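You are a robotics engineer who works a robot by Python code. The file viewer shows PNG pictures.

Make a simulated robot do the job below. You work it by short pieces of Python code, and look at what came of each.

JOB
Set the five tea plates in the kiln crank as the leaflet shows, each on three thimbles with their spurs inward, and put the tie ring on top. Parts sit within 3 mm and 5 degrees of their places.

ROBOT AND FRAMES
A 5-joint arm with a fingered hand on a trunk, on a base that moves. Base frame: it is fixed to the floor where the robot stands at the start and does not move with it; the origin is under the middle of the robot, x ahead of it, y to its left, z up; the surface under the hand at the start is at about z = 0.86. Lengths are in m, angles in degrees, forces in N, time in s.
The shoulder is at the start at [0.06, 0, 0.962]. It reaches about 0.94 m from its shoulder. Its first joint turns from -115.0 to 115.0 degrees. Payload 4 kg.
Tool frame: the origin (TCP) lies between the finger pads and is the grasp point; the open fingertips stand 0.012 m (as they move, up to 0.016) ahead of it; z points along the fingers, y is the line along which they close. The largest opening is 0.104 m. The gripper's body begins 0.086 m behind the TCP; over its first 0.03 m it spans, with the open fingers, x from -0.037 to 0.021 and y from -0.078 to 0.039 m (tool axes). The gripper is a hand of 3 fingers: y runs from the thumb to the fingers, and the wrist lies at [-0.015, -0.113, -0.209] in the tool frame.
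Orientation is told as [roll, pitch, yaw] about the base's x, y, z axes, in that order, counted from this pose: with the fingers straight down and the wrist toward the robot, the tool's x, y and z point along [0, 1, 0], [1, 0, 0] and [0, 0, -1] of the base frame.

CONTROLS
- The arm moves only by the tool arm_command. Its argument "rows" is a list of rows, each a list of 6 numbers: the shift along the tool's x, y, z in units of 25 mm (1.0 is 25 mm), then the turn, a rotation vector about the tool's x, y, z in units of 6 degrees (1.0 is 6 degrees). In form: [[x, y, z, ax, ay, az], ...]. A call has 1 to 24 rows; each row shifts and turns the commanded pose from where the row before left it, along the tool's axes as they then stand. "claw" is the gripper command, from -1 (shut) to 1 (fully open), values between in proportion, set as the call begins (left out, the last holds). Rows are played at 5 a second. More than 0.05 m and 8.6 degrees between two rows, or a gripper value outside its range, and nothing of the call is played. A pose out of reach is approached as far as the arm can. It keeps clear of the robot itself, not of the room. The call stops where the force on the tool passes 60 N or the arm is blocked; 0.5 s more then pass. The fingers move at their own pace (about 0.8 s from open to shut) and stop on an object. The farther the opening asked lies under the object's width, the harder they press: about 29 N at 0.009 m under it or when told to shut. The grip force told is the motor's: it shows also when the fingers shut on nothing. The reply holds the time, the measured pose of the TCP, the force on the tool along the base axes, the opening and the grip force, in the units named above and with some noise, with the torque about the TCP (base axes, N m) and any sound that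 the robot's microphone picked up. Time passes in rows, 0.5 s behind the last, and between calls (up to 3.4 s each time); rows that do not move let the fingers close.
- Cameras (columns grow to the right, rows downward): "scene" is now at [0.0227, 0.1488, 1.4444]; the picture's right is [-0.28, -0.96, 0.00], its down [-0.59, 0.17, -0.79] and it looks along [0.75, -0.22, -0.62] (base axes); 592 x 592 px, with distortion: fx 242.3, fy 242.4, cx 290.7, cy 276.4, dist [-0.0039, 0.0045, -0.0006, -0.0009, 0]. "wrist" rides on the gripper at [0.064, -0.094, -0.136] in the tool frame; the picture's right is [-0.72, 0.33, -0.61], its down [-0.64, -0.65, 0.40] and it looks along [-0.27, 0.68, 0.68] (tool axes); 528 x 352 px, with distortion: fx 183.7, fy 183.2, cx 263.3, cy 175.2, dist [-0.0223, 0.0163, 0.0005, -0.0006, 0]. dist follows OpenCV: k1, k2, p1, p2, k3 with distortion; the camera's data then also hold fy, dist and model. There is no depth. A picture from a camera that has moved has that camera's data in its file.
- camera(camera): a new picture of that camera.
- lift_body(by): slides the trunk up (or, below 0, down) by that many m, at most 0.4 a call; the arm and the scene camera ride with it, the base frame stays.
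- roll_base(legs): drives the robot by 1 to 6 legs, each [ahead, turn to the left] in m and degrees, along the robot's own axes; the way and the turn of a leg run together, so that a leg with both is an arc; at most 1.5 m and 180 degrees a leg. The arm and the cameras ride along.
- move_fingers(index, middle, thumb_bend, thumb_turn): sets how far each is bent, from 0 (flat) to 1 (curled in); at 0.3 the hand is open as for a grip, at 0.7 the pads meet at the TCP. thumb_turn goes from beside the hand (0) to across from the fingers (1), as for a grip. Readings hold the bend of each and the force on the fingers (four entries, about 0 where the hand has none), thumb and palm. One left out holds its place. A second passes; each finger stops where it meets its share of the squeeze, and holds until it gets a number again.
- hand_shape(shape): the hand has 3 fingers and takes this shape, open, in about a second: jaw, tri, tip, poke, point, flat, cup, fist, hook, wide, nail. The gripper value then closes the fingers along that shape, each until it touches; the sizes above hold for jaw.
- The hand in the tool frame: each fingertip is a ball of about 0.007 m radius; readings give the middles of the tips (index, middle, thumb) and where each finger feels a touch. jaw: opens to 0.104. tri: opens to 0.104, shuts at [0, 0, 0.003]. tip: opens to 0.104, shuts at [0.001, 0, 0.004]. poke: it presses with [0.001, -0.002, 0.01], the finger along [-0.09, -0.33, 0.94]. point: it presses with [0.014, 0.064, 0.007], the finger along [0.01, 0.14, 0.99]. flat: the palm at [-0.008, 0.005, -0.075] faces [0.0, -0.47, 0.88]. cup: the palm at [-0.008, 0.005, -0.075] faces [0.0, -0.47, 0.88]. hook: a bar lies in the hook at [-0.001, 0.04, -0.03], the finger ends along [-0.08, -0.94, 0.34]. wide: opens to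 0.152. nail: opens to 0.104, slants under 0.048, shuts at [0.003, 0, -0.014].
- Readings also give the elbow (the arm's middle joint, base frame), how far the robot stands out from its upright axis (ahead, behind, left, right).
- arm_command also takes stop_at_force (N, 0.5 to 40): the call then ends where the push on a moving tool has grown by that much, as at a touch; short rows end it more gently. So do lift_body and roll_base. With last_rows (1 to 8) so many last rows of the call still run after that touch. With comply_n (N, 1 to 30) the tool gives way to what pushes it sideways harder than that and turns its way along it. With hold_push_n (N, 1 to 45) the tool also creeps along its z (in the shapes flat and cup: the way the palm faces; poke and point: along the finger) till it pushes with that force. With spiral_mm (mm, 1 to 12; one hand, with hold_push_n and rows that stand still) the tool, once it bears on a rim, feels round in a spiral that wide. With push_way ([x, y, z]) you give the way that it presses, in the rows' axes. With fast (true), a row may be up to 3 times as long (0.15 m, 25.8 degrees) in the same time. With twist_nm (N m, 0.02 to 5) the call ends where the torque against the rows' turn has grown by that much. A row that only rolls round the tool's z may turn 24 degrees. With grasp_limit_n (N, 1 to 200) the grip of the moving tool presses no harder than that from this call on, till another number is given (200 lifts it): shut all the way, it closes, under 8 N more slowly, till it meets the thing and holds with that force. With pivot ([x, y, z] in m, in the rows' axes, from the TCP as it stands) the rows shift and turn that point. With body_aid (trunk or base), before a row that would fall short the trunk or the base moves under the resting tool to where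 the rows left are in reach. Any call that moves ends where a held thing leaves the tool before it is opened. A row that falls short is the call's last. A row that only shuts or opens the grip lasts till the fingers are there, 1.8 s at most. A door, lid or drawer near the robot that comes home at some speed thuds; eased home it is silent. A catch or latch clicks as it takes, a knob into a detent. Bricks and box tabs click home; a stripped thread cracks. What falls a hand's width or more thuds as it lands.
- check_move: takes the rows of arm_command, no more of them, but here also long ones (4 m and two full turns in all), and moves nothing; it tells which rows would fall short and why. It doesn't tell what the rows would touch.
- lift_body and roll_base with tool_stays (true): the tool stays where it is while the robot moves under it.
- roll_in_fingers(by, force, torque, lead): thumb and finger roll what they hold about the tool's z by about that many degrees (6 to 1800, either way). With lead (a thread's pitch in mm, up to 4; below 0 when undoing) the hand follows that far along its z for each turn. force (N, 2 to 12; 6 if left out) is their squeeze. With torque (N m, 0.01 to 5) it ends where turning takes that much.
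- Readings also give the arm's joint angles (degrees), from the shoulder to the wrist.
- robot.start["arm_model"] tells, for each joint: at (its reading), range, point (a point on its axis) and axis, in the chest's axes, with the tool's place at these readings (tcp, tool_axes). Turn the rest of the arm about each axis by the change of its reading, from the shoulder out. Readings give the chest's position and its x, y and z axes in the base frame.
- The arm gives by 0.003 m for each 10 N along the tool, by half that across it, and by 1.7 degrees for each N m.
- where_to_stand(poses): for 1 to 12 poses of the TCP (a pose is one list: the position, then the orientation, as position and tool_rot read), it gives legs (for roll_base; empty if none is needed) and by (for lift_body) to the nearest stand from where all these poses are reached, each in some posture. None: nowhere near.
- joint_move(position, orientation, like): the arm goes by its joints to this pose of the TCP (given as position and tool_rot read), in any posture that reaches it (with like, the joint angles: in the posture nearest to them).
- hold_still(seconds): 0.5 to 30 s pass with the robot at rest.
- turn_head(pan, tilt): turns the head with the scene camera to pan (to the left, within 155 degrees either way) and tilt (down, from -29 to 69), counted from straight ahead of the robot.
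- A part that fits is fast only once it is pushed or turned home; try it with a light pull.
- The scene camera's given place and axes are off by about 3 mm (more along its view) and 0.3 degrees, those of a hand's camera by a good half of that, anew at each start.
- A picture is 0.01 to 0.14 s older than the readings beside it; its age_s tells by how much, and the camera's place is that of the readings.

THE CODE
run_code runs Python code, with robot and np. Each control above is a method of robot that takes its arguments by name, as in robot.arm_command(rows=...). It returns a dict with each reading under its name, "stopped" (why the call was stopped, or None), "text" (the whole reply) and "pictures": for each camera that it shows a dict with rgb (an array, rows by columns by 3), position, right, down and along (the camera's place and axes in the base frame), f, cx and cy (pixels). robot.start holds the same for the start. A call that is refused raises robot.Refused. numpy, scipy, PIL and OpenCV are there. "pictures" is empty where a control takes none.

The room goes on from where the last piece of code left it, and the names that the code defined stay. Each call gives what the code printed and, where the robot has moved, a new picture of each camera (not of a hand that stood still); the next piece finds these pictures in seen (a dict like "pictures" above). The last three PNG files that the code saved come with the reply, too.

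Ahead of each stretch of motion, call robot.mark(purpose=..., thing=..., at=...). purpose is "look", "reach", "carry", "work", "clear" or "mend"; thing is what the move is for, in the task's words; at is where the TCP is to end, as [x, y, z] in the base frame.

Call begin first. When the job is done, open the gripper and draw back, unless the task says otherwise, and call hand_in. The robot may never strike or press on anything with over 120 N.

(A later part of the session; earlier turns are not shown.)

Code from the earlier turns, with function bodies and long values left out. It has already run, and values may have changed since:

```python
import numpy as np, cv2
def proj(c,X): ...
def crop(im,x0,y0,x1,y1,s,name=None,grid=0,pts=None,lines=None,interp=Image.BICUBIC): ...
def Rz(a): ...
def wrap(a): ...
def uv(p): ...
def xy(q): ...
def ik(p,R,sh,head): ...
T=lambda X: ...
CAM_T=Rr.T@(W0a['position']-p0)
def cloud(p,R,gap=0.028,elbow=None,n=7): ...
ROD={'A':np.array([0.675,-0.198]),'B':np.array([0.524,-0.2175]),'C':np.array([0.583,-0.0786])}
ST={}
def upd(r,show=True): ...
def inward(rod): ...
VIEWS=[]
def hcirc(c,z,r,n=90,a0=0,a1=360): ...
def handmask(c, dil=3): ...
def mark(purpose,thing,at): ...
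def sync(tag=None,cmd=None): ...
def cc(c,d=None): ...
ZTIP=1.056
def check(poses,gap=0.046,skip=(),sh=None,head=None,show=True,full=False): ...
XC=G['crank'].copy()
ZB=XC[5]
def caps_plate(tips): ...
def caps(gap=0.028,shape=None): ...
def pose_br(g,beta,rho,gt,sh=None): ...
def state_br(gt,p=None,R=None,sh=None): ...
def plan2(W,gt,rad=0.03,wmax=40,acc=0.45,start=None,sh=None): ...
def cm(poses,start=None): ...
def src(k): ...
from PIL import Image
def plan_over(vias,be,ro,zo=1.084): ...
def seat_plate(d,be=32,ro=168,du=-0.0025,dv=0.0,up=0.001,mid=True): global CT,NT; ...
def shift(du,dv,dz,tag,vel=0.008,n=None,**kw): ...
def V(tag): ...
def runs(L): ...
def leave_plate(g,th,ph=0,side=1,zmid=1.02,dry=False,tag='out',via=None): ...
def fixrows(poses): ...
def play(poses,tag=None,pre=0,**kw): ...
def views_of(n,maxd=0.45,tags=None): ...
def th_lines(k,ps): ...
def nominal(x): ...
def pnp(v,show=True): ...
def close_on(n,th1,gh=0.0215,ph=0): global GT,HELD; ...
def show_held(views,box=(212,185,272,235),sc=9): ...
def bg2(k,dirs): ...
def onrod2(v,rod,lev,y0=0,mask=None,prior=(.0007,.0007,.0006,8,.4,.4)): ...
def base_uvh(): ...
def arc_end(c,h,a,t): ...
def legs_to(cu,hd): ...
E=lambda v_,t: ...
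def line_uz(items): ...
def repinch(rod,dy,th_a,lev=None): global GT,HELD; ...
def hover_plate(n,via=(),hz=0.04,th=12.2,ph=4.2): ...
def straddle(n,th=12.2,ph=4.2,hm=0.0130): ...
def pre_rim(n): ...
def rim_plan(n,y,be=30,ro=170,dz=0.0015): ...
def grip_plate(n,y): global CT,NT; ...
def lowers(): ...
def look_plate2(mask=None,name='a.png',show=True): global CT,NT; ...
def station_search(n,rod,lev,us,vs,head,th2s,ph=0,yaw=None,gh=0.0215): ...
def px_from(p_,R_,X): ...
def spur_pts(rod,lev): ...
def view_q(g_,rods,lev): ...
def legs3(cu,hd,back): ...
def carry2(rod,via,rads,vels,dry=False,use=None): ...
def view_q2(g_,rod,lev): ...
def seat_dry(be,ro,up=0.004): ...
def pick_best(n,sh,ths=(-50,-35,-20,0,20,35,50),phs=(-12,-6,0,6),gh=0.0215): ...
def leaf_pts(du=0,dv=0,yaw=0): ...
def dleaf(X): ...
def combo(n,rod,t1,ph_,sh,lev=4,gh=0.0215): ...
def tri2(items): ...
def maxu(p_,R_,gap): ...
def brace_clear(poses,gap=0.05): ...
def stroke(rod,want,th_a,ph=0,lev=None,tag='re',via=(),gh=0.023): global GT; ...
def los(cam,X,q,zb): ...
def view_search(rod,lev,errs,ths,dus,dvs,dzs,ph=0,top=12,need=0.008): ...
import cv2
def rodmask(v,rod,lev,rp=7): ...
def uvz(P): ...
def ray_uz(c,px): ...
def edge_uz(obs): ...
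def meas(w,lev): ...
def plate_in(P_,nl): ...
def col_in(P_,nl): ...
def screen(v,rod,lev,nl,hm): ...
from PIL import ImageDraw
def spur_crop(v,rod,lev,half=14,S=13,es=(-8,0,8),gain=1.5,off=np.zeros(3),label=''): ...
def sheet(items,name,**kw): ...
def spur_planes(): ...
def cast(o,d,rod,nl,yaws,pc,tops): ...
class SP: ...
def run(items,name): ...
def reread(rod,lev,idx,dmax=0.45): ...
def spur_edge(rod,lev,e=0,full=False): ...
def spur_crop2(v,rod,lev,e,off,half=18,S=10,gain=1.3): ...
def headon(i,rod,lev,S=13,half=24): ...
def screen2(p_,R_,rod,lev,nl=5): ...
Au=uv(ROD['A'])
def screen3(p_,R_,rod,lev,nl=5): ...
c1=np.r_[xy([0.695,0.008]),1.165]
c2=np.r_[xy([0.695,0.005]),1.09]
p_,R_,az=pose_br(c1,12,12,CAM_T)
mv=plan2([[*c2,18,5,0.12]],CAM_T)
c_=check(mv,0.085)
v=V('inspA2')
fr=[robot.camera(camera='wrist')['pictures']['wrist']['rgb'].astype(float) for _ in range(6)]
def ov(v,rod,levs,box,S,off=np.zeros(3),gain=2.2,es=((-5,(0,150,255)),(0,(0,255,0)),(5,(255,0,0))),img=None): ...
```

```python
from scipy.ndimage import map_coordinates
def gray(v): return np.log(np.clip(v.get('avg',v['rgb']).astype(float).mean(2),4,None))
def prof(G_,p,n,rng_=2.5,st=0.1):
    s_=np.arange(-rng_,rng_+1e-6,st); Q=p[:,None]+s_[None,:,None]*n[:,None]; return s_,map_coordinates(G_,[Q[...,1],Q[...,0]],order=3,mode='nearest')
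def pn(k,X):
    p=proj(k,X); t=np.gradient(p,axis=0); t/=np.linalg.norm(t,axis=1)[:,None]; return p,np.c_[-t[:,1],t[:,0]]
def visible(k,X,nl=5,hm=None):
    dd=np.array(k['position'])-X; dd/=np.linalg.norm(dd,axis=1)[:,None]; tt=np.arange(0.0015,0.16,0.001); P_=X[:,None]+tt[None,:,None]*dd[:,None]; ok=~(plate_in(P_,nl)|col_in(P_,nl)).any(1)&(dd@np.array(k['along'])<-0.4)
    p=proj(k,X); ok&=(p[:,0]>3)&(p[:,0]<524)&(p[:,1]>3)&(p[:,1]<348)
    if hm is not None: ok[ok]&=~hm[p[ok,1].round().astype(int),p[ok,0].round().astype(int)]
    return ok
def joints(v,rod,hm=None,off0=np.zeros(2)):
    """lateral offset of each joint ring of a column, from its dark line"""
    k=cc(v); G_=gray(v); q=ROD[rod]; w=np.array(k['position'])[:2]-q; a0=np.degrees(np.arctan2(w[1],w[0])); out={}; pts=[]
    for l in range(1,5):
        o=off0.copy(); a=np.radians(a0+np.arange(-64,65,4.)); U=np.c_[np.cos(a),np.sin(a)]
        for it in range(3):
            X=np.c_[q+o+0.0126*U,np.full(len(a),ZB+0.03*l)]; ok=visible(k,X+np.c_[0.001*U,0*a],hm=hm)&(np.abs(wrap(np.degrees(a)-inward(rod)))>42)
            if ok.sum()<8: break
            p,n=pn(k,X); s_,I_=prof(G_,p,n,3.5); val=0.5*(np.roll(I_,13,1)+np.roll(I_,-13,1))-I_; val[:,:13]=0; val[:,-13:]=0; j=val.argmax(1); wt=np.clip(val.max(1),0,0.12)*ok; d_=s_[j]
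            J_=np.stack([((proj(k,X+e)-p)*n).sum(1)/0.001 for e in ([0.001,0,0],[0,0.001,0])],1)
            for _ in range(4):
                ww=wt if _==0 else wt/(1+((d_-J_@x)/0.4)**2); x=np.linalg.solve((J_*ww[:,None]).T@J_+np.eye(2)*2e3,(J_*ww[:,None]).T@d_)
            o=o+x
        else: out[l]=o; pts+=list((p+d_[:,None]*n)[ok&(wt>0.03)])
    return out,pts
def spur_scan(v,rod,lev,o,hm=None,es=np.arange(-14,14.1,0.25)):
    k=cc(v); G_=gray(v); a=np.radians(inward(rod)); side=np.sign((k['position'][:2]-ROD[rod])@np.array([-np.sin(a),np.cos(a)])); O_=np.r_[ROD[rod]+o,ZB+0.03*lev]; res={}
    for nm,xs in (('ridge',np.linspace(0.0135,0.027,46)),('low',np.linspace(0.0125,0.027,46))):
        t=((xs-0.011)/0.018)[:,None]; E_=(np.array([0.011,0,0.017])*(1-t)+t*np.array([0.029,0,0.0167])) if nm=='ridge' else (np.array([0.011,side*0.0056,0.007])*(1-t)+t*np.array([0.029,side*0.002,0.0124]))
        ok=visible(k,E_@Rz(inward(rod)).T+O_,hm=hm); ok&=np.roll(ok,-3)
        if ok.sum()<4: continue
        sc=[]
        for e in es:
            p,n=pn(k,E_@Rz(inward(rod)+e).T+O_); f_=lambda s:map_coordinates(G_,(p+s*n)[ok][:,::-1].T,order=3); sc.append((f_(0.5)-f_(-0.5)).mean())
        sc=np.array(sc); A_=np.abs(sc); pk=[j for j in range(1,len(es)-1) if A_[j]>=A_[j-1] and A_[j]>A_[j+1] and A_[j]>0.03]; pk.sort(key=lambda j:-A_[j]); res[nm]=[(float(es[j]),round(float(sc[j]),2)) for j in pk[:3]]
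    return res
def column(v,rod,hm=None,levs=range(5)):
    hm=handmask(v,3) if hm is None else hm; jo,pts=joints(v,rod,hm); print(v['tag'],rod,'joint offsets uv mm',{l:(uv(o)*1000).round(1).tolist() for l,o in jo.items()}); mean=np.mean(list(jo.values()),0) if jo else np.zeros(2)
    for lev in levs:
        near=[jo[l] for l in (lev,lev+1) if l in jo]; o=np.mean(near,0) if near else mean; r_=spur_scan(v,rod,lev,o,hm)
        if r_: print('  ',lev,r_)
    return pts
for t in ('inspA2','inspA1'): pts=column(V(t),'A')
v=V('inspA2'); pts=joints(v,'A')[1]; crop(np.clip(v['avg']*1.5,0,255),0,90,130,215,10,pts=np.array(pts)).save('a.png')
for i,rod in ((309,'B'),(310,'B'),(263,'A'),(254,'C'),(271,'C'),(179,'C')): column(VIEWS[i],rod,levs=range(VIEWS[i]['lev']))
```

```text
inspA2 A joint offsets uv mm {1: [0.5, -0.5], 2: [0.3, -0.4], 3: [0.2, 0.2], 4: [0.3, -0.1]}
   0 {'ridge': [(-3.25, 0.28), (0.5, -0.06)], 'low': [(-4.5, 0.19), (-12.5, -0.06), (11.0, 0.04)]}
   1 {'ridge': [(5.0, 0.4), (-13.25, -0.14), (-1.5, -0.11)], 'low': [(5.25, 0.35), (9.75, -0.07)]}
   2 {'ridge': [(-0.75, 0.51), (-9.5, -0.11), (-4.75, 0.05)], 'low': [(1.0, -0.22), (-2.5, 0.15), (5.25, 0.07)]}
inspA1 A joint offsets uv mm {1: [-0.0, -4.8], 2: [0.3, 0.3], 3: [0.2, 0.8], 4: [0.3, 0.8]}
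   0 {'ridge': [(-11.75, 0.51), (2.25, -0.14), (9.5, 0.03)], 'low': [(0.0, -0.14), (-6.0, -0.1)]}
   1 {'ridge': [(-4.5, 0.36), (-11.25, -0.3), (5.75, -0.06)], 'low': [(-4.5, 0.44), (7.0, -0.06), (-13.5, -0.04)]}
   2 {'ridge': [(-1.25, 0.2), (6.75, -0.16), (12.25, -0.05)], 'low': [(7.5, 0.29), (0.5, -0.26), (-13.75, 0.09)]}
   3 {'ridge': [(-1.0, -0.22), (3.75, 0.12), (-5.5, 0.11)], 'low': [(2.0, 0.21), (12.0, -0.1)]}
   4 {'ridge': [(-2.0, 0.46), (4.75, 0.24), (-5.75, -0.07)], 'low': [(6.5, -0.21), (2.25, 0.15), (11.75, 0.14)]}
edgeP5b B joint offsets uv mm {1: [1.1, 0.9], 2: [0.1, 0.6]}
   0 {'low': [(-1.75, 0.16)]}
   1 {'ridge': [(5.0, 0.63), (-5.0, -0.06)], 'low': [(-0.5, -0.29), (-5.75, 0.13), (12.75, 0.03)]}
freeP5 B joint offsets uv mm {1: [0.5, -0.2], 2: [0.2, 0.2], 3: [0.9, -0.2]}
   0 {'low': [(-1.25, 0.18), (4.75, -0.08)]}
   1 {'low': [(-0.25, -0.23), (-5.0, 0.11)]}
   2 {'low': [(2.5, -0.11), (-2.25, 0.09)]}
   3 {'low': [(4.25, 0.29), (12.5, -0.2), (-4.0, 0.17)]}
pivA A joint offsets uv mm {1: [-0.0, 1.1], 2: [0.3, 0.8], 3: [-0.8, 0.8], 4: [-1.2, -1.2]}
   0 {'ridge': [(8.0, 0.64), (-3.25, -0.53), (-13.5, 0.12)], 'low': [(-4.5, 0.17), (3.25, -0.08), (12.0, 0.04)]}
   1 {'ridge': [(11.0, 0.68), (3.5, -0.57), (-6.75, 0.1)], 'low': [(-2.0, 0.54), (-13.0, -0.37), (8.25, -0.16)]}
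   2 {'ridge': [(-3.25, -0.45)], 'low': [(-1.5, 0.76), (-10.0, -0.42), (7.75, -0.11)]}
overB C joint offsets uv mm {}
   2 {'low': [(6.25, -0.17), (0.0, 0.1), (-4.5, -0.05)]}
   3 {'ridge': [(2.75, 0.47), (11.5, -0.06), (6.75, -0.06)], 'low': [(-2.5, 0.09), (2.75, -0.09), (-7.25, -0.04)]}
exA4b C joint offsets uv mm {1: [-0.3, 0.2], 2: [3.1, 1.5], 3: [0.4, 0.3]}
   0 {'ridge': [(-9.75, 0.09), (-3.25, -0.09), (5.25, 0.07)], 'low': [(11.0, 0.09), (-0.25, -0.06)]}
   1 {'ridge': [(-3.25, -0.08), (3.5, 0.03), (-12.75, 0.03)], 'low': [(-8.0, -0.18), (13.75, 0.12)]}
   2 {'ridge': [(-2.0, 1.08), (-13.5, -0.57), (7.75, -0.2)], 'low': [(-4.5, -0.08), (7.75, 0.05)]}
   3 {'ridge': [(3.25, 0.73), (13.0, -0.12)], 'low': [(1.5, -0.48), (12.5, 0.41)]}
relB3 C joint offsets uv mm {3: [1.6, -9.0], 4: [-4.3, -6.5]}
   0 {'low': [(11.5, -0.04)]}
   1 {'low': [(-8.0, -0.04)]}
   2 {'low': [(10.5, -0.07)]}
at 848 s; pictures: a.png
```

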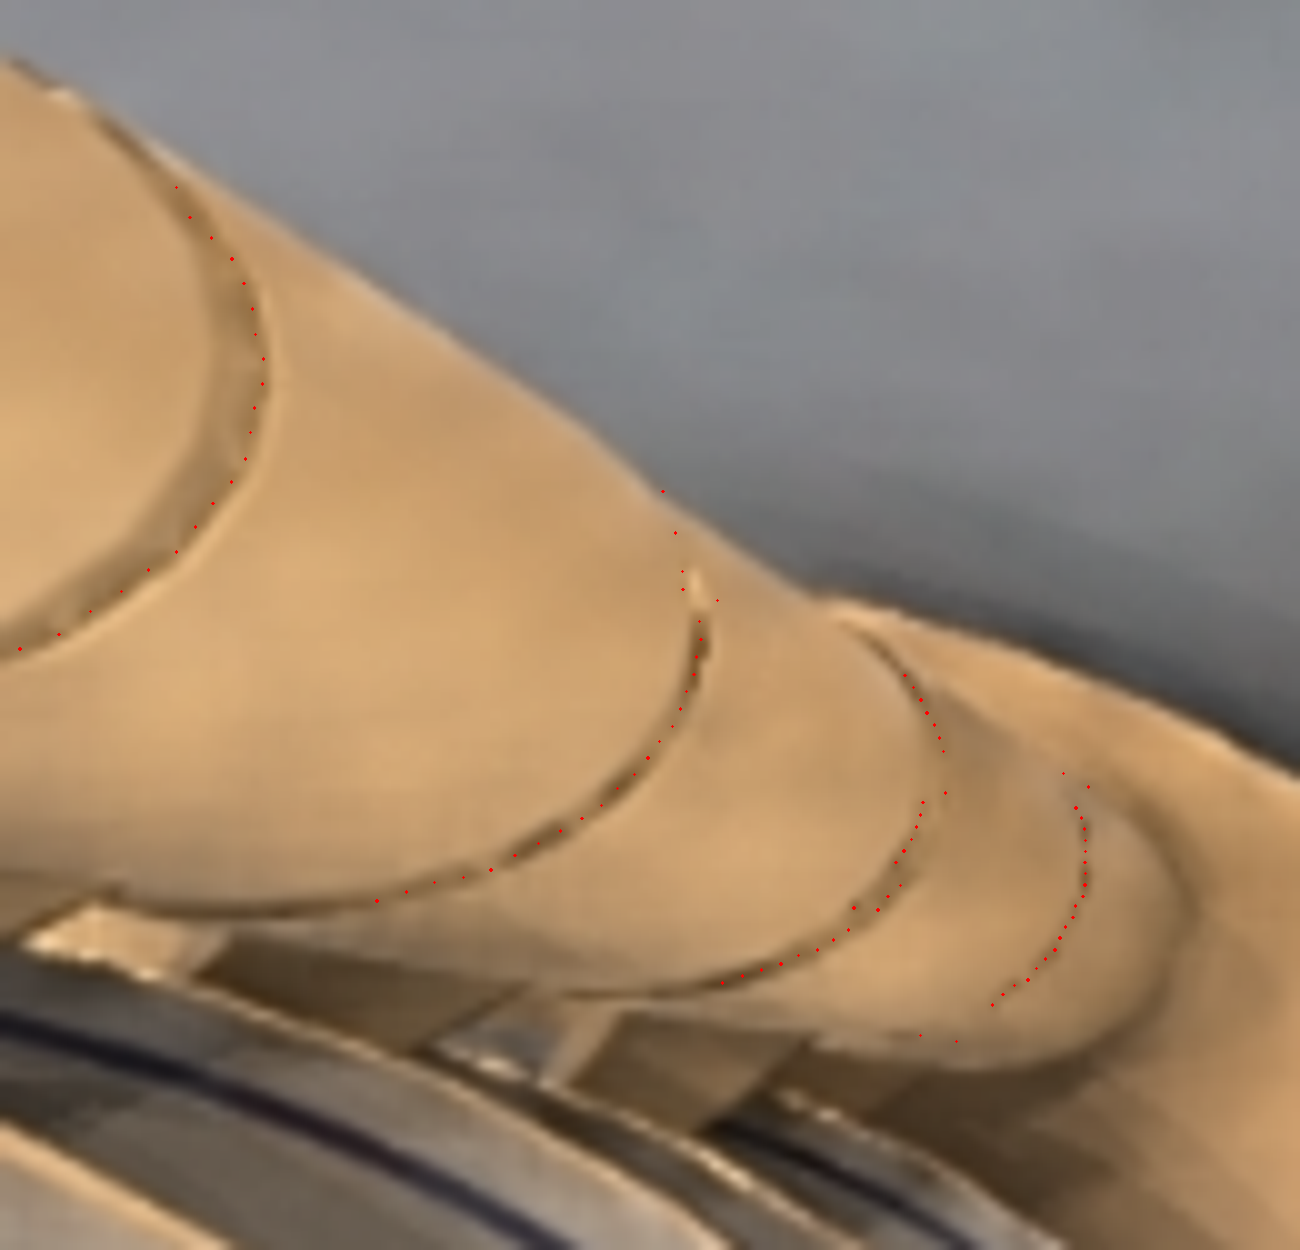

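```python
mark('mend','thimble',np.r_[xy(Au+[0.02,0]),ZB+0.048]); r=robot.hand_shape(shape='poke'); upd(r); ST['shape']='poke'; sync('pokeA'); ST['ptips']=np.array(r['fingertips']); print(r['fingertips'],r['bend'])
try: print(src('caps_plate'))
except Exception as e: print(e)
for c_ in caps_plate(ST['ptips']): print([np.round(x,4).tolist() if not isinstance(x,str) else x for x in c_])
v=ST['c']; hm=handmask(v,2); Image.fromarray(np.where(hm[...,None],v['rgb']*0.6+[60,0,0],v['rgb']).astype(np.uint8)).resize((1056,704)).save('a.png')
```

```text
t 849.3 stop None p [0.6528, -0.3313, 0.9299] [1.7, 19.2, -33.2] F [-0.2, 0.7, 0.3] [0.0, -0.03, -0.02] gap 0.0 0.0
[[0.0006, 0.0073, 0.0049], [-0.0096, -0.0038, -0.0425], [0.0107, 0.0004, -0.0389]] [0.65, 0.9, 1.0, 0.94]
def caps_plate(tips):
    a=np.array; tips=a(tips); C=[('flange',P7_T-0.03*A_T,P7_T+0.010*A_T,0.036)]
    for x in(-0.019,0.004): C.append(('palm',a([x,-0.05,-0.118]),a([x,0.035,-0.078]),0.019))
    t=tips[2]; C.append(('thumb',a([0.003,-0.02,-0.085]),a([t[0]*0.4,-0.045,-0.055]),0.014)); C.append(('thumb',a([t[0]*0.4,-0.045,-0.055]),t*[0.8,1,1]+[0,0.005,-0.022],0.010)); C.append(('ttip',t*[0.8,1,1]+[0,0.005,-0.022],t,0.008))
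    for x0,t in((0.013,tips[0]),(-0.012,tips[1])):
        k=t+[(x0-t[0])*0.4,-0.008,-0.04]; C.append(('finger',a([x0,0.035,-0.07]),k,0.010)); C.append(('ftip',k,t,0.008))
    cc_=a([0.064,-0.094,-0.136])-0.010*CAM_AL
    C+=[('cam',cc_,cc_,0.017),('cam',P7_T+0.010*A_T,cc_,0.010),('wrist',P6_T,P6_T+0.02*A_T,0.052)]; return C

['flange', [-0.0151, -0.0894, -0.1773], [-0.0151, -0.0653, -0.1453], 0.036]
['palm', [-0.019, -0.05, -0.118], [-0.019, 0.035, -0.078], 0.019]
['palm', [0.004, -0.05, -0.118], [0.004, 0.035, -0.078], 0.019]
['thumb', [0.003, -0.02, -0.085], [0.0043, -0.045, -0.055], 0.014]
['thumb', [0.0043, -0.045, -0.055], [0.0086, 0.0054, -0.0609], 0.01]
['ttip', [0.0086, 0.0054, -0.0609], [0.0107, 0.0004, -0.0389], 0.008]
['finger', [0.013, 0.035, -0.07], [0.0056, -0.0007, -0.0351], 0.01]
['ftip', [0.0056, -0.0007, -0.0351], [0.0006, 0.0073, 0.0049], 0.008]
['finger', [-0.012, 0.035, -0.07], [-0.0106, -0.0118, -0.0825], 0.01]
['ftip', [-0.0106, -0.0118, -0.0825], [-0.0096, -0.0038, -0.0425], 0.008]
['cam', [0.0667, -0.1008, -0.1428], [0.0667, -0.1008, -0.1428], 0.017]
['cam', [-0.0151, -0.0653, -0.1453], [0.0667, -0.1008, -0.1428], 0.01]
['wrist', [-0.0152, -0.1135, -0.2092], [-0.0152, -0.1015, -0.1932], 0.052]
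at 849 s; pictures: scene, wrist, a.png
```

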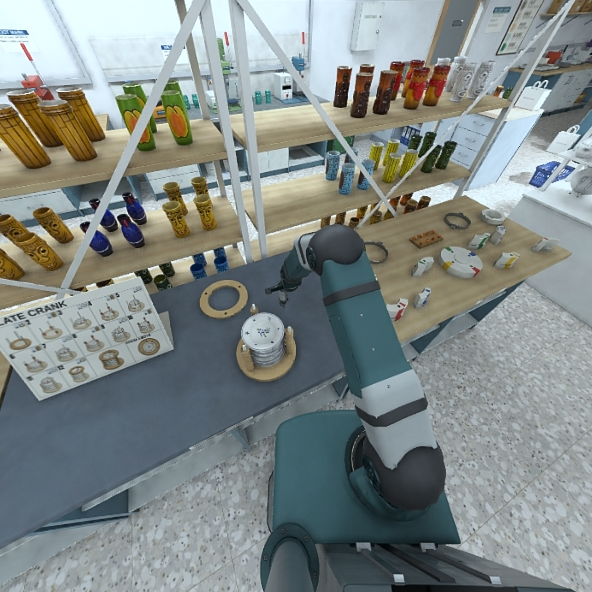

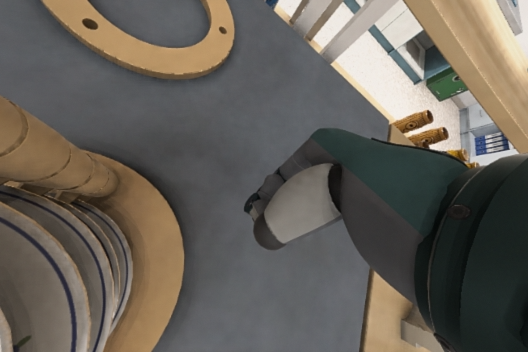

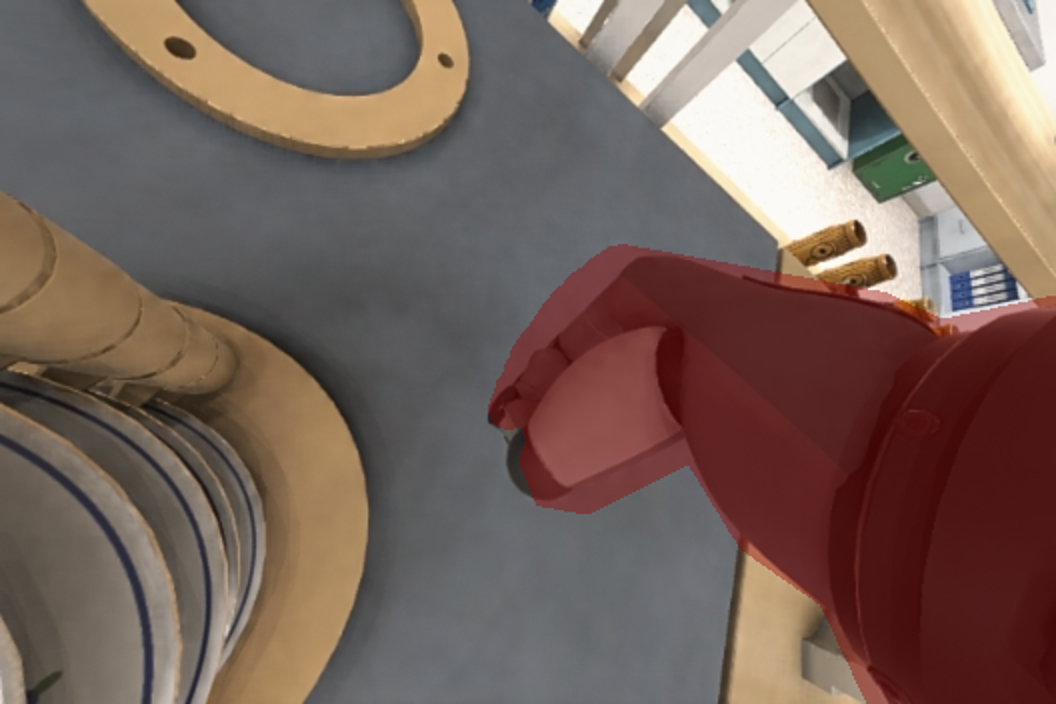

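```python
def caps_poke():
    a=np.array; C=[c_ for c_ in caps_plate(ST['ptips']) if c_[0] in('flange','palm','cam','wrist')]
    C+=[('thumb',a([0.003,-0.02,-0.085]),a([0.010,-0.046,-0.055]),0.014),('thumb',a([0.010,-0.046,-0.055]),a([0.014,-0.022,-0.032]),0.011),('thumb',a([0.014,-0.022,-0.032]),a([0.0107,0.0004,-0.039]),0.009)]
    C+=[('finger',a([0.013,0.035,-0.07]),a([0.008,0.034,-0.03]),0.011),('finger',a([0.008,0.034,-0.03]),a([0.004,0.017,-0.012]),0.009),('itip',a([0.004,0.017,-0.012]),ST['ptips'][0],0.007)]
    C+=[('finger',a([-0.012,0.035,-0.07]),a([-0.012,0.03,-0.022]),0.011),('finger',a([-0.012,0.03,-0.022]),a([-0.011,0.005,-0.02]),0.01)]
    return C
_caps0=caps
def caps(gap=0.028,shape=None): return caps_poke() if ST.get('shape')=='poke' else _caps0(gap,shape)
GI=ST['ptips'][0].copy()
v=V('pokeA'); hm=handmask(v,2); mm=np.zeros(hm.shape,np.uint8); cv2.circle(mm,(268,235),19,1,-1); cv2.circle(mm,(252,205),11,1,-1); HMP=hm|(mm>0); HM=HMP
def tip_at(rod,lev,psi,gap=0.0,h=0.019):
    a=np.radians(inward(rod)+180+psi); return np.r_[ROD[rod]+(0.0125+0.007+gap)*np.array([np.cos(a),np.sin(a)]),ZB+0.03*lev+h]
def body_clear(p_,R_):
    X,r_,nm=cloud(p_,R_,0.03,ik(p_,R_,ST['sh'],ST['head'])['elbow'],n=9); nm=np.array(nm); m=nm!='itip'; X,r_,nm=X[m],r_[m],nm[m]; best=[]
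    for c_,rad_,top in [(q,0.0125,ZB+0.15) for q in ROD.values()]+[(q,0.005,ZTIP) for q in ROD.values()]+[(XC[:2],0.072,ZB+0.141),(XC[:2],0.108,ZB)]:
        dr=np.hypot(*(X[:,:2]-c_).T)-rad_; dz=X[:,2]-top; d_=np.where((dr>0)&(dz>0),np.hypot(dr,dz),np.maximum(dr,dz))-r_; best.append((round(d_.min()*1000,1),nm[d_.argmin()]))
    return min(best)
for be in (-15,-22,-30):
    for ro in (0,-15,-30,-45):
        for psi in (0,15):
            p_,R_,az=pose_br(tip_at('A',1,psi),be,ro,GI); rs,m=check([(p_,R_)],show=False,full=True)
            print(be,ro,psi,[np.round(screen3(p_,R_,'A',l),1).tolist() for l in range(3)],body_clear(p_,R_),np.round(m).astype(int) if rs!=-1 else 'ik','cam',(uvz(p_+R_@CAM_T)-[*Au,0]).round(3))
```

```text
-15 0 0 [[0.5, 0.0], [0.7, 0.0], [0.9, 0.0]] (np.float64(7.9), np.str_('thumb')) [ 80  84  52  46 172] cam [0.059 0.068 1.098]
-15 0 15 [[0.5, 0.0], [0.7, 0.0], [0.9, 0.0]] (np.float64(9.3), np.str_('thumb')) [ 79  84  52  46 172] cam [0.058 0.073 1.098]
-15 -15 0 [[0.5, 0.0], [0.6, 0.0], [0.9, 0.0]] (np.float64(5.3), np.str_('thumb')) [ 79  83  51  45 157] cam [0.042 0.065 1.103]
-15 -15 15 [[0.5, 0.2], [0.6, 0.2], [0.9, 0.3]] (np.float64(6.5), np.str_('thumb')) [ 79  83  51  45 157] cam [0.041 0.07  1.103]
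-15 -30 0 [[0.4, 0.3], [0.6, 0.3], [0.8, 0.4]] (np.float64(1.8), np.str_('thumb')) [ 78  83  51  45 142] cam [0.028 0.057 1.107]
-15 -30 15 [[0.4, 0.3], [0.6, 0.4], [0.8, 0.5]] (np.float64(3.8), np.str_('thumb')) [ 78  83  51  45 142] cam [0.026 0.062 1.107]
-15 -45 0 [[0.5, 0.3], [0.6, 0.4], [0.7, 0.5]] (np.float64(-1.4), np.str_('thumb')) [ 77  83  52  45 127] cam [0.015 0.046 1.11 ]
-15 -45 15 [[0.4, 0.3], [0.6, 0.4], [0.7, 0.6]] (np.float64(0.4), np.str_('thumb')) [ 77  83  52  45 127] cam [0.014 0.051 1.11 ]
-22 0 0 [[0.5, 0.0], [0.7, 0.0], [0.9, 0.0]] (np.float64(14.0), np.str_('thumb')) [ 80  75  36  32 172] cam [0.079 0.07  1.091]
-22 0 15 [[0.6, 0.0], [0.7, 0.0], [0.9, 0.0]] (np.float64(15.7), np.str_('thumb')) [ 79  75  36  31 172] cam [0.078 0.076 1.091]
-22 -15 0 [[0.5, 0.0], [0.6, 0.0], [0.9, 0.0]] (np.float64(10.6), np.str_('thumb')) [ 79  73  34  30 157] cam [0.063 0.068 1.098]
-22 -15 15 [[0.5, 0.0], [0.7, 0.0], [0.9, 0.0]] (np.float64(12.4), np.str_('thumb')) [ 79  73  34  30 157] cam [0.062 0.073 1.098]
-22 -30 0 [[0.5, 0.0], [0.6, 0.0], [0.9, 0.0]] (np.float64(7.3), np.str_('thumb')) [ 78  73  33  30 142] cam [0.049 0.06  1.103]
-22 -30 15 [[0.5, 0.0], [0.6, 0.0], [0.8, 0.0]] (np.float64(9.0), np.str_('thumb')) [ 78  73  33  30 142] cam [0.047 0.066 1.103]
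-22 -45 0 [[0.5, 0.0], [0.6, 0.0], [0.8, 0.0]] (np.float64(4.3), np.str_('thumb')) [ 77  74  35  31 127] cam [0.037 0.049 1.108]
-22 -45 15 [[0.5, 0.0], [0.6, 0.0], [0.8, 0.0]] (np.float64(5.8), np.str_('thumb')) [ 77  74  35  31 127] cam [0.036 0.055 1.108]
Traceback (most recent call last):
  File "code430", line 22, in <module>
    print(be,ro,psi,[np.round(screen3(p_,R_,'A',l),1).tolist() for l in range(3)],body_clear(p_,R_),np.round(m).astype(int) if rs!=-1 else 'ik','cam',(uvz(p_+R_@CAM_T)-[*Au,0]).round(3))
                                                                                  ~~~~~~~~~~^^^^^^^
  File "code430", line 14, in body_clear
    X,r_,nm=cloud(p_,R_,0.03,ik(p_,R_,ST['sh'],ST['head'])['elbow'],n=9); nm=np.array(nm); m=nm!='itip'; X,r_,nm=X[m],r_[m],nm[m]; best=[]
                             ~~~~~~~~~~~~~~~~~~~~~~~~~~~~~^^^^^^^^^
TypeError: 'NoneType' object is not subscriptable
at 849 s; pictures: none, as the robot has not moved
```

```python
BE,RO,PSI=-21,-4,8
g=tip_at('A',1,PSI,0.008)
W=[[*xy([0.765,-0.035]),0.945,-6,2,0.12],[*xy([0.758,0.072]),0.936,BE,RO,0.12],[*g,BE,RO,0.05]]
mv=plan2(W,GI,rad=[0.05,0.025],wmax=30); c_=check(mv); print(min(body_clear(*p) for p in mv),[body_clear(*p)[0] for p in mv]); assert c_[0]>0.005 and c_[1]>5
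cm(mv)
mark('mend','thimble',mv[-1][0]); r=play(mv+[mv[-1]],'preA1'); assert r['stopped'] is None
def avgw(v,n=5):
    fr=[robot.camera(camera='wrist')['pictures']['wrist']['rgb'].astype(float) for _ in range(n)]; v['avg']=np.mean(fr,0); return v
v=avgw(ST['c']); column(v,'A',HMP); print(state_br(GI),uvz(ST['p']+ST['R']@GI))
c_=proj(cc(v),np.r_[ROD['A'],ZB+0.045][None])[0].round().astype(int); print(c_)
Image.fromarray(ov(v,'A',range(4),(c_[0]-55,c_[1]-22,c_[0]+45,c_[1]+38),12,gain=1.8)).save('a.png')
```

```text
OUT OF REACH row 8
Traceback (most recent call last):
  File "code431", line 4, in <module>
    mv=plan2(W,GI,rad=[0.05,0.025],wmax=30); c_=check(mv); print(min(body_clear(*p) for p in mv),[body_clear(*p)[0] for p in mv]); assert c_[0]>0.005 and c_[1]>5
                                                                 ~~~^^^^^^^^^^^^^^^^^^^^^^^^^^^^
  File "code431", line 4, in <genexpr>
    mv=plan2(W,GI,rad=[0.05,0.025],wmax=30); c_=check(mv); print(min(body_clear(*p) for p in mv),[body_clear(*p)[0] for p in mv]); assert c_[0]>0.005 and c_[1]>5
                                                                     ~~~~~~~~~~^^^^
  File "code430", line 14, in body_clear
    X,r_,nm=cloud(p_,R_,0.03,ik(p_,R_,ST['sh'],ST['head'])['elbow'],n=9); nm=np.array(nm); m=nm!='itip'; X,r_,nm=X[m],r_[m],nm[m]; best=[]
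                             ~~~~~~~~~~~~~~~~~~~~~~~~~~~~~^^^^^^^^^
TypeError: 'NoneType' object is not subscriptable
at 849 s; pictures: none, as the robot has not moved
```

```python
out=[]
for u1,v1,b1 in ((0.76,-0.035,0),(0.755,-0.02,-5),(0.765,-0.03,3)):
  for u2,v2,b2 in ((0.748,0.05,-12),(0.742,0.055,-15),(0.738,0.06,-18),(0.752,0.06,-10)):
    W=[[*xy([u1,v1]),0.94,b1,2,0.12],[*xy([u2,v2]),0.934,b2,RO,0.1],[*g,BE,RO,0.05]]; mv=plan2(W,GI,rad=[0.05,0.02],wmax=30); rs,m=check(mv,show=False,full=True)
    if rs==-1: continue
    bc=min(body_clear(*p) for p in mv); out.append((bc,int(m[2]),len(mv),(u1,v1,b1),(u2,v2,b2),mv))
for o in out: print(o[:5])
```

```text
((np.float64(21.0), np.str_('thumb')), 32, 12, (0.76, -0.035, 0), (0.748, 0.05, -12))
((np.float64(21.0), np.str_('thumb')), 32, 11, (0.76, -0.035, 0), (0.742, 0.055, -15))
((np.float64(21.0), np.str_('thumb')), 32, 11, (0.76, -0.035, 0), (0.738, 0.06, -18))
((np.float64(21.0), np.str_('thumb')), 32, 12, (0.76, -0.035, 0), (0.752, 0.06, -10))
((np.float64(21.0), np.str_('thumb')), 32, 12, (0.755, -0.02, -5), (0.748, 0.05, -12))
((np.float64(21.0), np.str_('thumb')), 32, 11, (0.755, -0.02, -5), (0.742, 0.055, -15))
((np.float64(21.0), np.str_('thumb')), 32, 11, (0.755, -0.02, -5), (0.738, 0.06, -18))
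((np.float64(21.0), np.str_('thumb')), 32, 12, (0.755, -0.02, -5), (0.752, 0.06, -10))
((np.float64(21.0), np.str_('thumb')), 32, 11, (0.765, -0.03, 3), (0.748, 0.05, -12))
((np.float64(21.0), np.str_('thumb')), 32, 11, (0.765, -0.03, 3), (0.742, 0.055, -15))
((np.float64(21.0), np.str_('thumb')), 32, 11, (0.765, -0.03, 3), (0.738, 0.06, -18))
((np.float64(21.0), np.str_('thumb')), 32, 11, (0.765, -0.03, 3), (0.752, 0.06, -10))
at 849 s; pictures: none, as the robot has not moved
```

```python
mv=out[5][-1]; check(mv); cm(mv)
mark('mend','thimble',mv[-1][0]); r=play(mv+[mv[-1]],'preA1'); assert r['stopped'] is None
def avgw(v,n=5):
    fr=[robot.camera(camera='wrist')['pictures']['wrist']['rgb'].astype(float) for _ in range(n)]; v['avg']=np.mean(fr,0); return v
v=avgw(ST['c']); column(v,'A',HMP); print(state_br(GI),uvz(ST['p']+ST['R']@GI),r['joint angles'],r['chest position'])
c_=proj(cc(v),np.r_[ROD['A'],ZB+0.045][None])[0].round().astype(int); print(c_)
Image.fromarray(ov(v,'A',range(4),(c_[0]-55,c_[1]-22,c_[0]+45,c_[1]+38),12,gain=1.8)).save('a.png')
```

```text
11 rows; joint margins [ 79.  71.  32.  30. 167.] | clear: sA 6(itip@10) rodA 15(itip@10) pl 36(itip@10) crank 42(itip@10) table 54(finger@10)
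every row is in reach
fingertips at the last pose, as now bent (base frame): [[0.698, -0.208, 0.931], [0.729, -0.225, 0.965], [0.733, -0.206, 0.959]]
t 852.2 F [-0.2, 0.7, -0.3] gap 0.0 0.1  {'stops so far': 1}
  err mm [-1.7  0.5 -0.3] deg [ 0.   -0.1   0.23]
preA1 A joint offsets uv mm {1: [0.3, -0.1], 2: [-0.0, -0.1], 3: [-0.1, 0.5], 4: [-0.5, -0.7]}
   0 {'low': [(0.75, -0.48), (-10.25, -0.04)]}
   1 {'low': [(3.25, -0.27), (-11.75, 0.04)]}
   2 {'low': [(1.0, -0.27), (8.5, -0.17), (-4.0, 0.16)]}
   3 {'low': [(-0.75, 0.39), (4.75, -0.38), (13.5, -0.04)]}
   4 {'low': [(-1.5, 0.55), (2.0, -0.35), (-13.25, -0.04)]}
[  0.697   -0.2069   0.9306 -20.9027  -4.1895] [0.7237 0.0693 0.9306] [-32.9, 81.6, 0.0, 35.4, 0.0, 83.8, -4.1] [0.1155, -0.0354, 1.261]
[236 218]
at 852 s; pictures: scene, wrist, a.png
```

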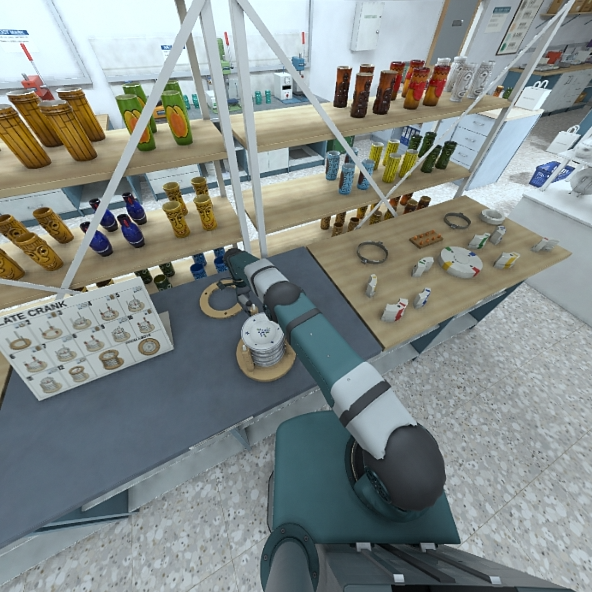

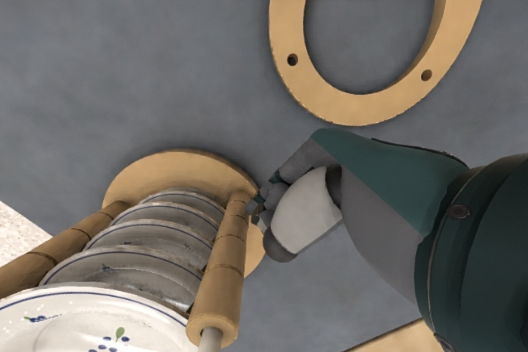

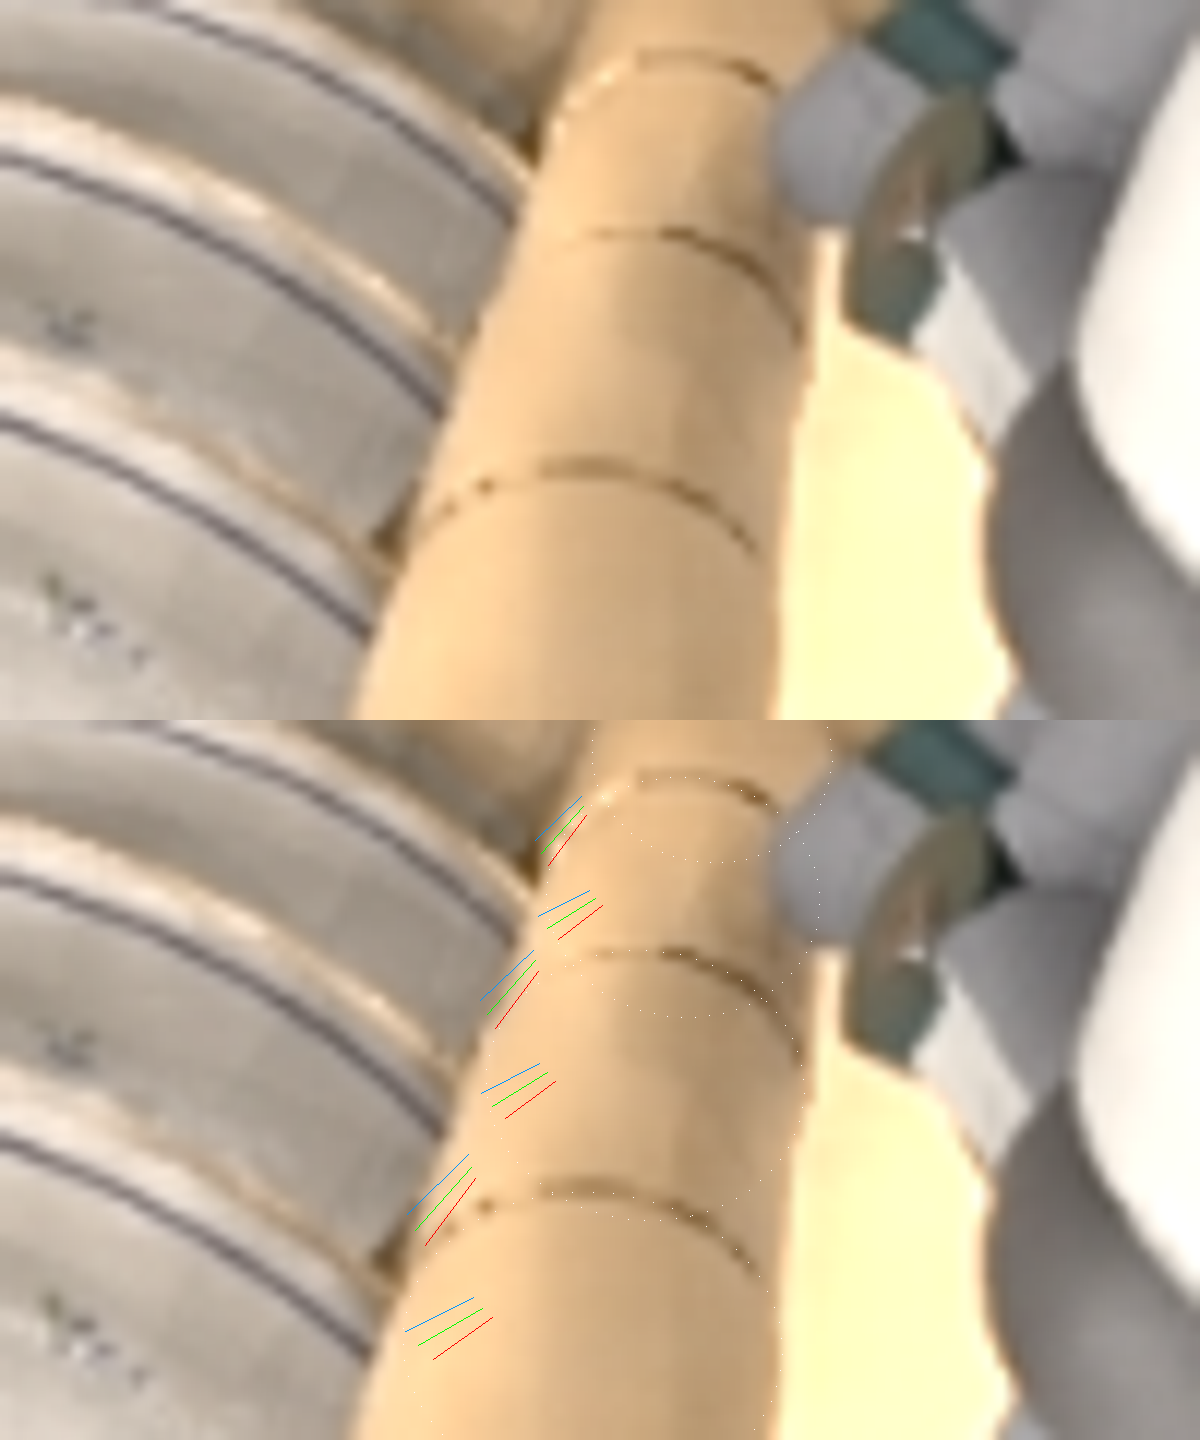

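```python
BE,RO,PSI=-20,-17,8
g=tip_at('A',1,PSI,0.0025,h=0.017)+np.r_[0.0003,0.0003,0]
mv=plan2([[*g,BE,RO,0.02]],GI,wmax=15); check(mv); print([body_clear(*p) for p in mv][-1], body_clear(*pose_br(tip_at('A',1,PSI,-0.002,h=0.017),BE,RO,GI)[:2]))
r=play(mv+[mv[-1]],'nearA1',stop_at_force=2.5); print(r['finger forces'],uvz(ST['p']+ST['R']@GI))
def zoomA(v,lev=1,S=16,gain=1.6,rod='A',w=26,h=20):
    a=np.radians(inward(rod)); c_=proj(cc(v),np.r_[ROD[rod]+0.014*np.array([np.cos(a),np.sin(a)]),ZB+0.03*lev+0.008][None])[0].round().astype(int)
    return ov(v,rod,range(max(0,lev-1),lev+2),(c_[0]-w,c_[1]-h-4,c_[0]+w+8,c_[1]+h+4),S,gain=gain)
v=avgw(ST['c']); column(v,'A',HMP); Image.fromarray(zoomA(v)).save('a.png')
```

```text
6 rows; joint margins [ 79.  74.  34.  32. 155.] | clear: sA 1(itip@5) rodA 10(itip@5) pl 31(itip@5) crank 40(itip@5) table 53(finger@5)
(np.float64(12.4), np.str_('thumb')) (np.float64(7.9), np.str_('thumb'))
t 853.7 F [0.2, 0.4, 0.8] gap 0.0 0.0  {'stops so far': 1}
  err mm [ 0.  -1.8 -0.4] deg [-0.04  0.12 -0.11]
[0.0, 0.0, 0.0, 0.1, 0.0, 0.1] [0.7209 0.0674 0.9285]
nearA1 A joint offsets uv mm {1: [-1.5, 1.0], 2: [0.8, -0.2], 3: [0.8, 0.4], 4: [1.0, 0.6]}
   0 {'low': [(0.5, 0.11)]}
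   1 {'low': [(10.5, -0.42), (-11.75, 0.08), (1.0, -0.05)]}
   2 {'low': [(3.5, -0.36), (-3.5, 0.23), (-10.0, -0.04)]}
   3 {'low': [(10.5, -0.42), (0.75, 0.41), (5.25, -0.2)]}
   4 {'low': [(1.5, 0.55), (11.0, -0.3), (4.75, -0.25)]}
at 854 s; pictures: scene, wrist, a.png
```

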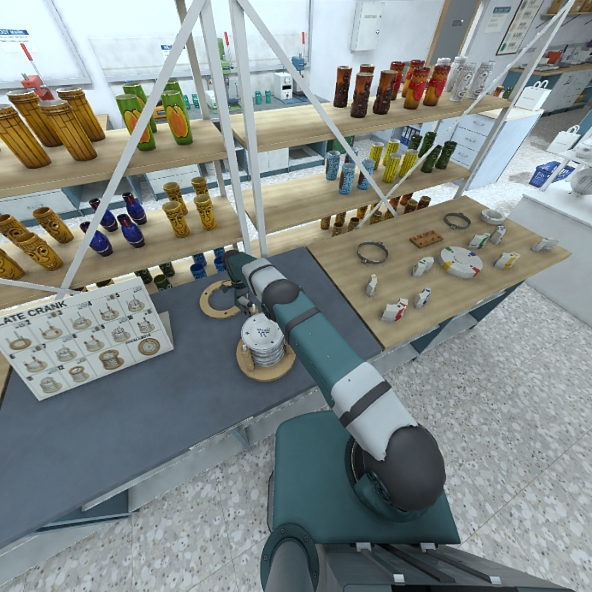

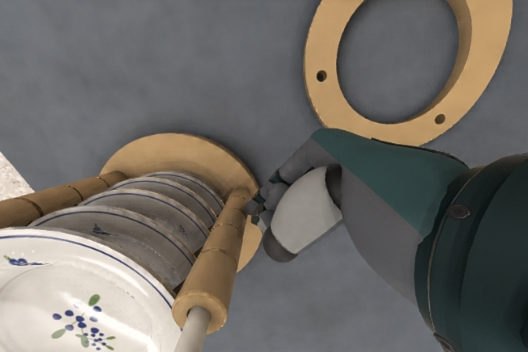

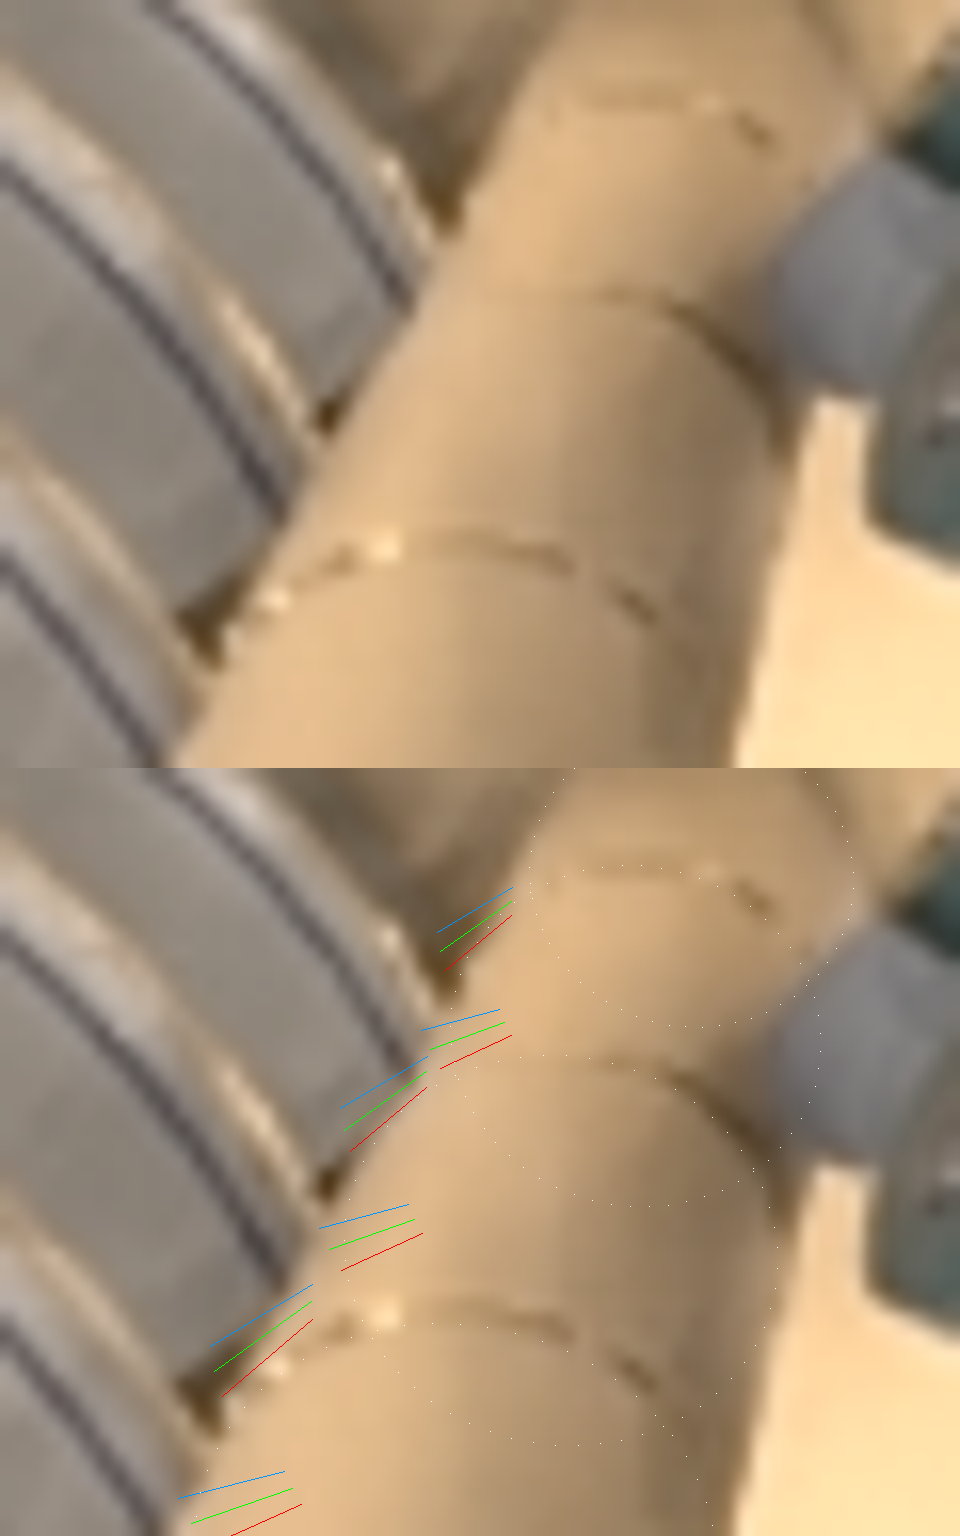

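```python
tip=ST['p']+ST['R']@GI; nrm=np.r_[ROD['A']-tip[:2],0]; nrm/=np.linalg.norm(nrm); tan_=np.r_[xy([0,-1]),0]; tan_-=nrm*(tan_@nrm); tan_/=np.linalg.norm(tan_)
def roll(ds,N,tag,n0=3,n=3,n1=2):
    Rm=ST['R']; row=list(Rm.T@tan_*ds/n/0.025)+[0,0,0]
    r=robot.arm_command(rows=[[0]*6]*n0+[[float(x) for x in row]]*n+[[0]*6]*n1,hold_push_n=N,push_way=[float(x) for x in Rm.T@nrm]); upd(r,False); sync(tag)
    F=np.array(r.get('mean force') or r['wrist_force']); t_=ST['p']+ST['R']@np.array(r['fingertips'][0]); dd=t_-tip
    print(r['stopped'],'F n/t/z',np.round([F@nrm,F@tan_,F[2]],1),'tip moved n/t/z mm',np.round([dd@nrm*1000,dd@tan_*1000,dd[2]*1000],1),r['fingertips'][0],r['finger forces'],r.get('touch'),r['bend']); return r
mark('mend','thimble',ST['p']+0.003*nrm+0.002*tan_); r=roll(0.0015,7,'rollA1a'); print(r['text'][-260:])
v=avgw(ST['c']); Image.fromarray(np.hstack([zoomA(V('nearA1'),S=13),zoomA(v,S=13)])).save('a.png')
```

```text
None F n/t/z [-6.7 -3.   0.5] tip moved n/t/z mm [ 5.2 -0.3  5.4] [0.0019, 0.0021, 0.004] [6.8, 0.1, 0.0, 0.0, 0.1, 0.1] [[0.0039, 0.0023, 0.0106], None, None] [0.7, 0.93, 1.0, 1.0]
bot x, y, heading: [0.1172, -0.0329, -47.2]
stands out: [0.677, 0.286, 0.427, 0.326]
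chest position: [0.1167, -0.036, 1.2626]
chest axes: [[0.6771, -0.7359, -0.0005], [0.7359, 0.6771, -0.0008], [0.0009, 0.0002, 1.0]]
head pan, tilt: [0.0, 48.1]
stops so far: 1
at 856 s; pictures: scene, wrist, a.png
```

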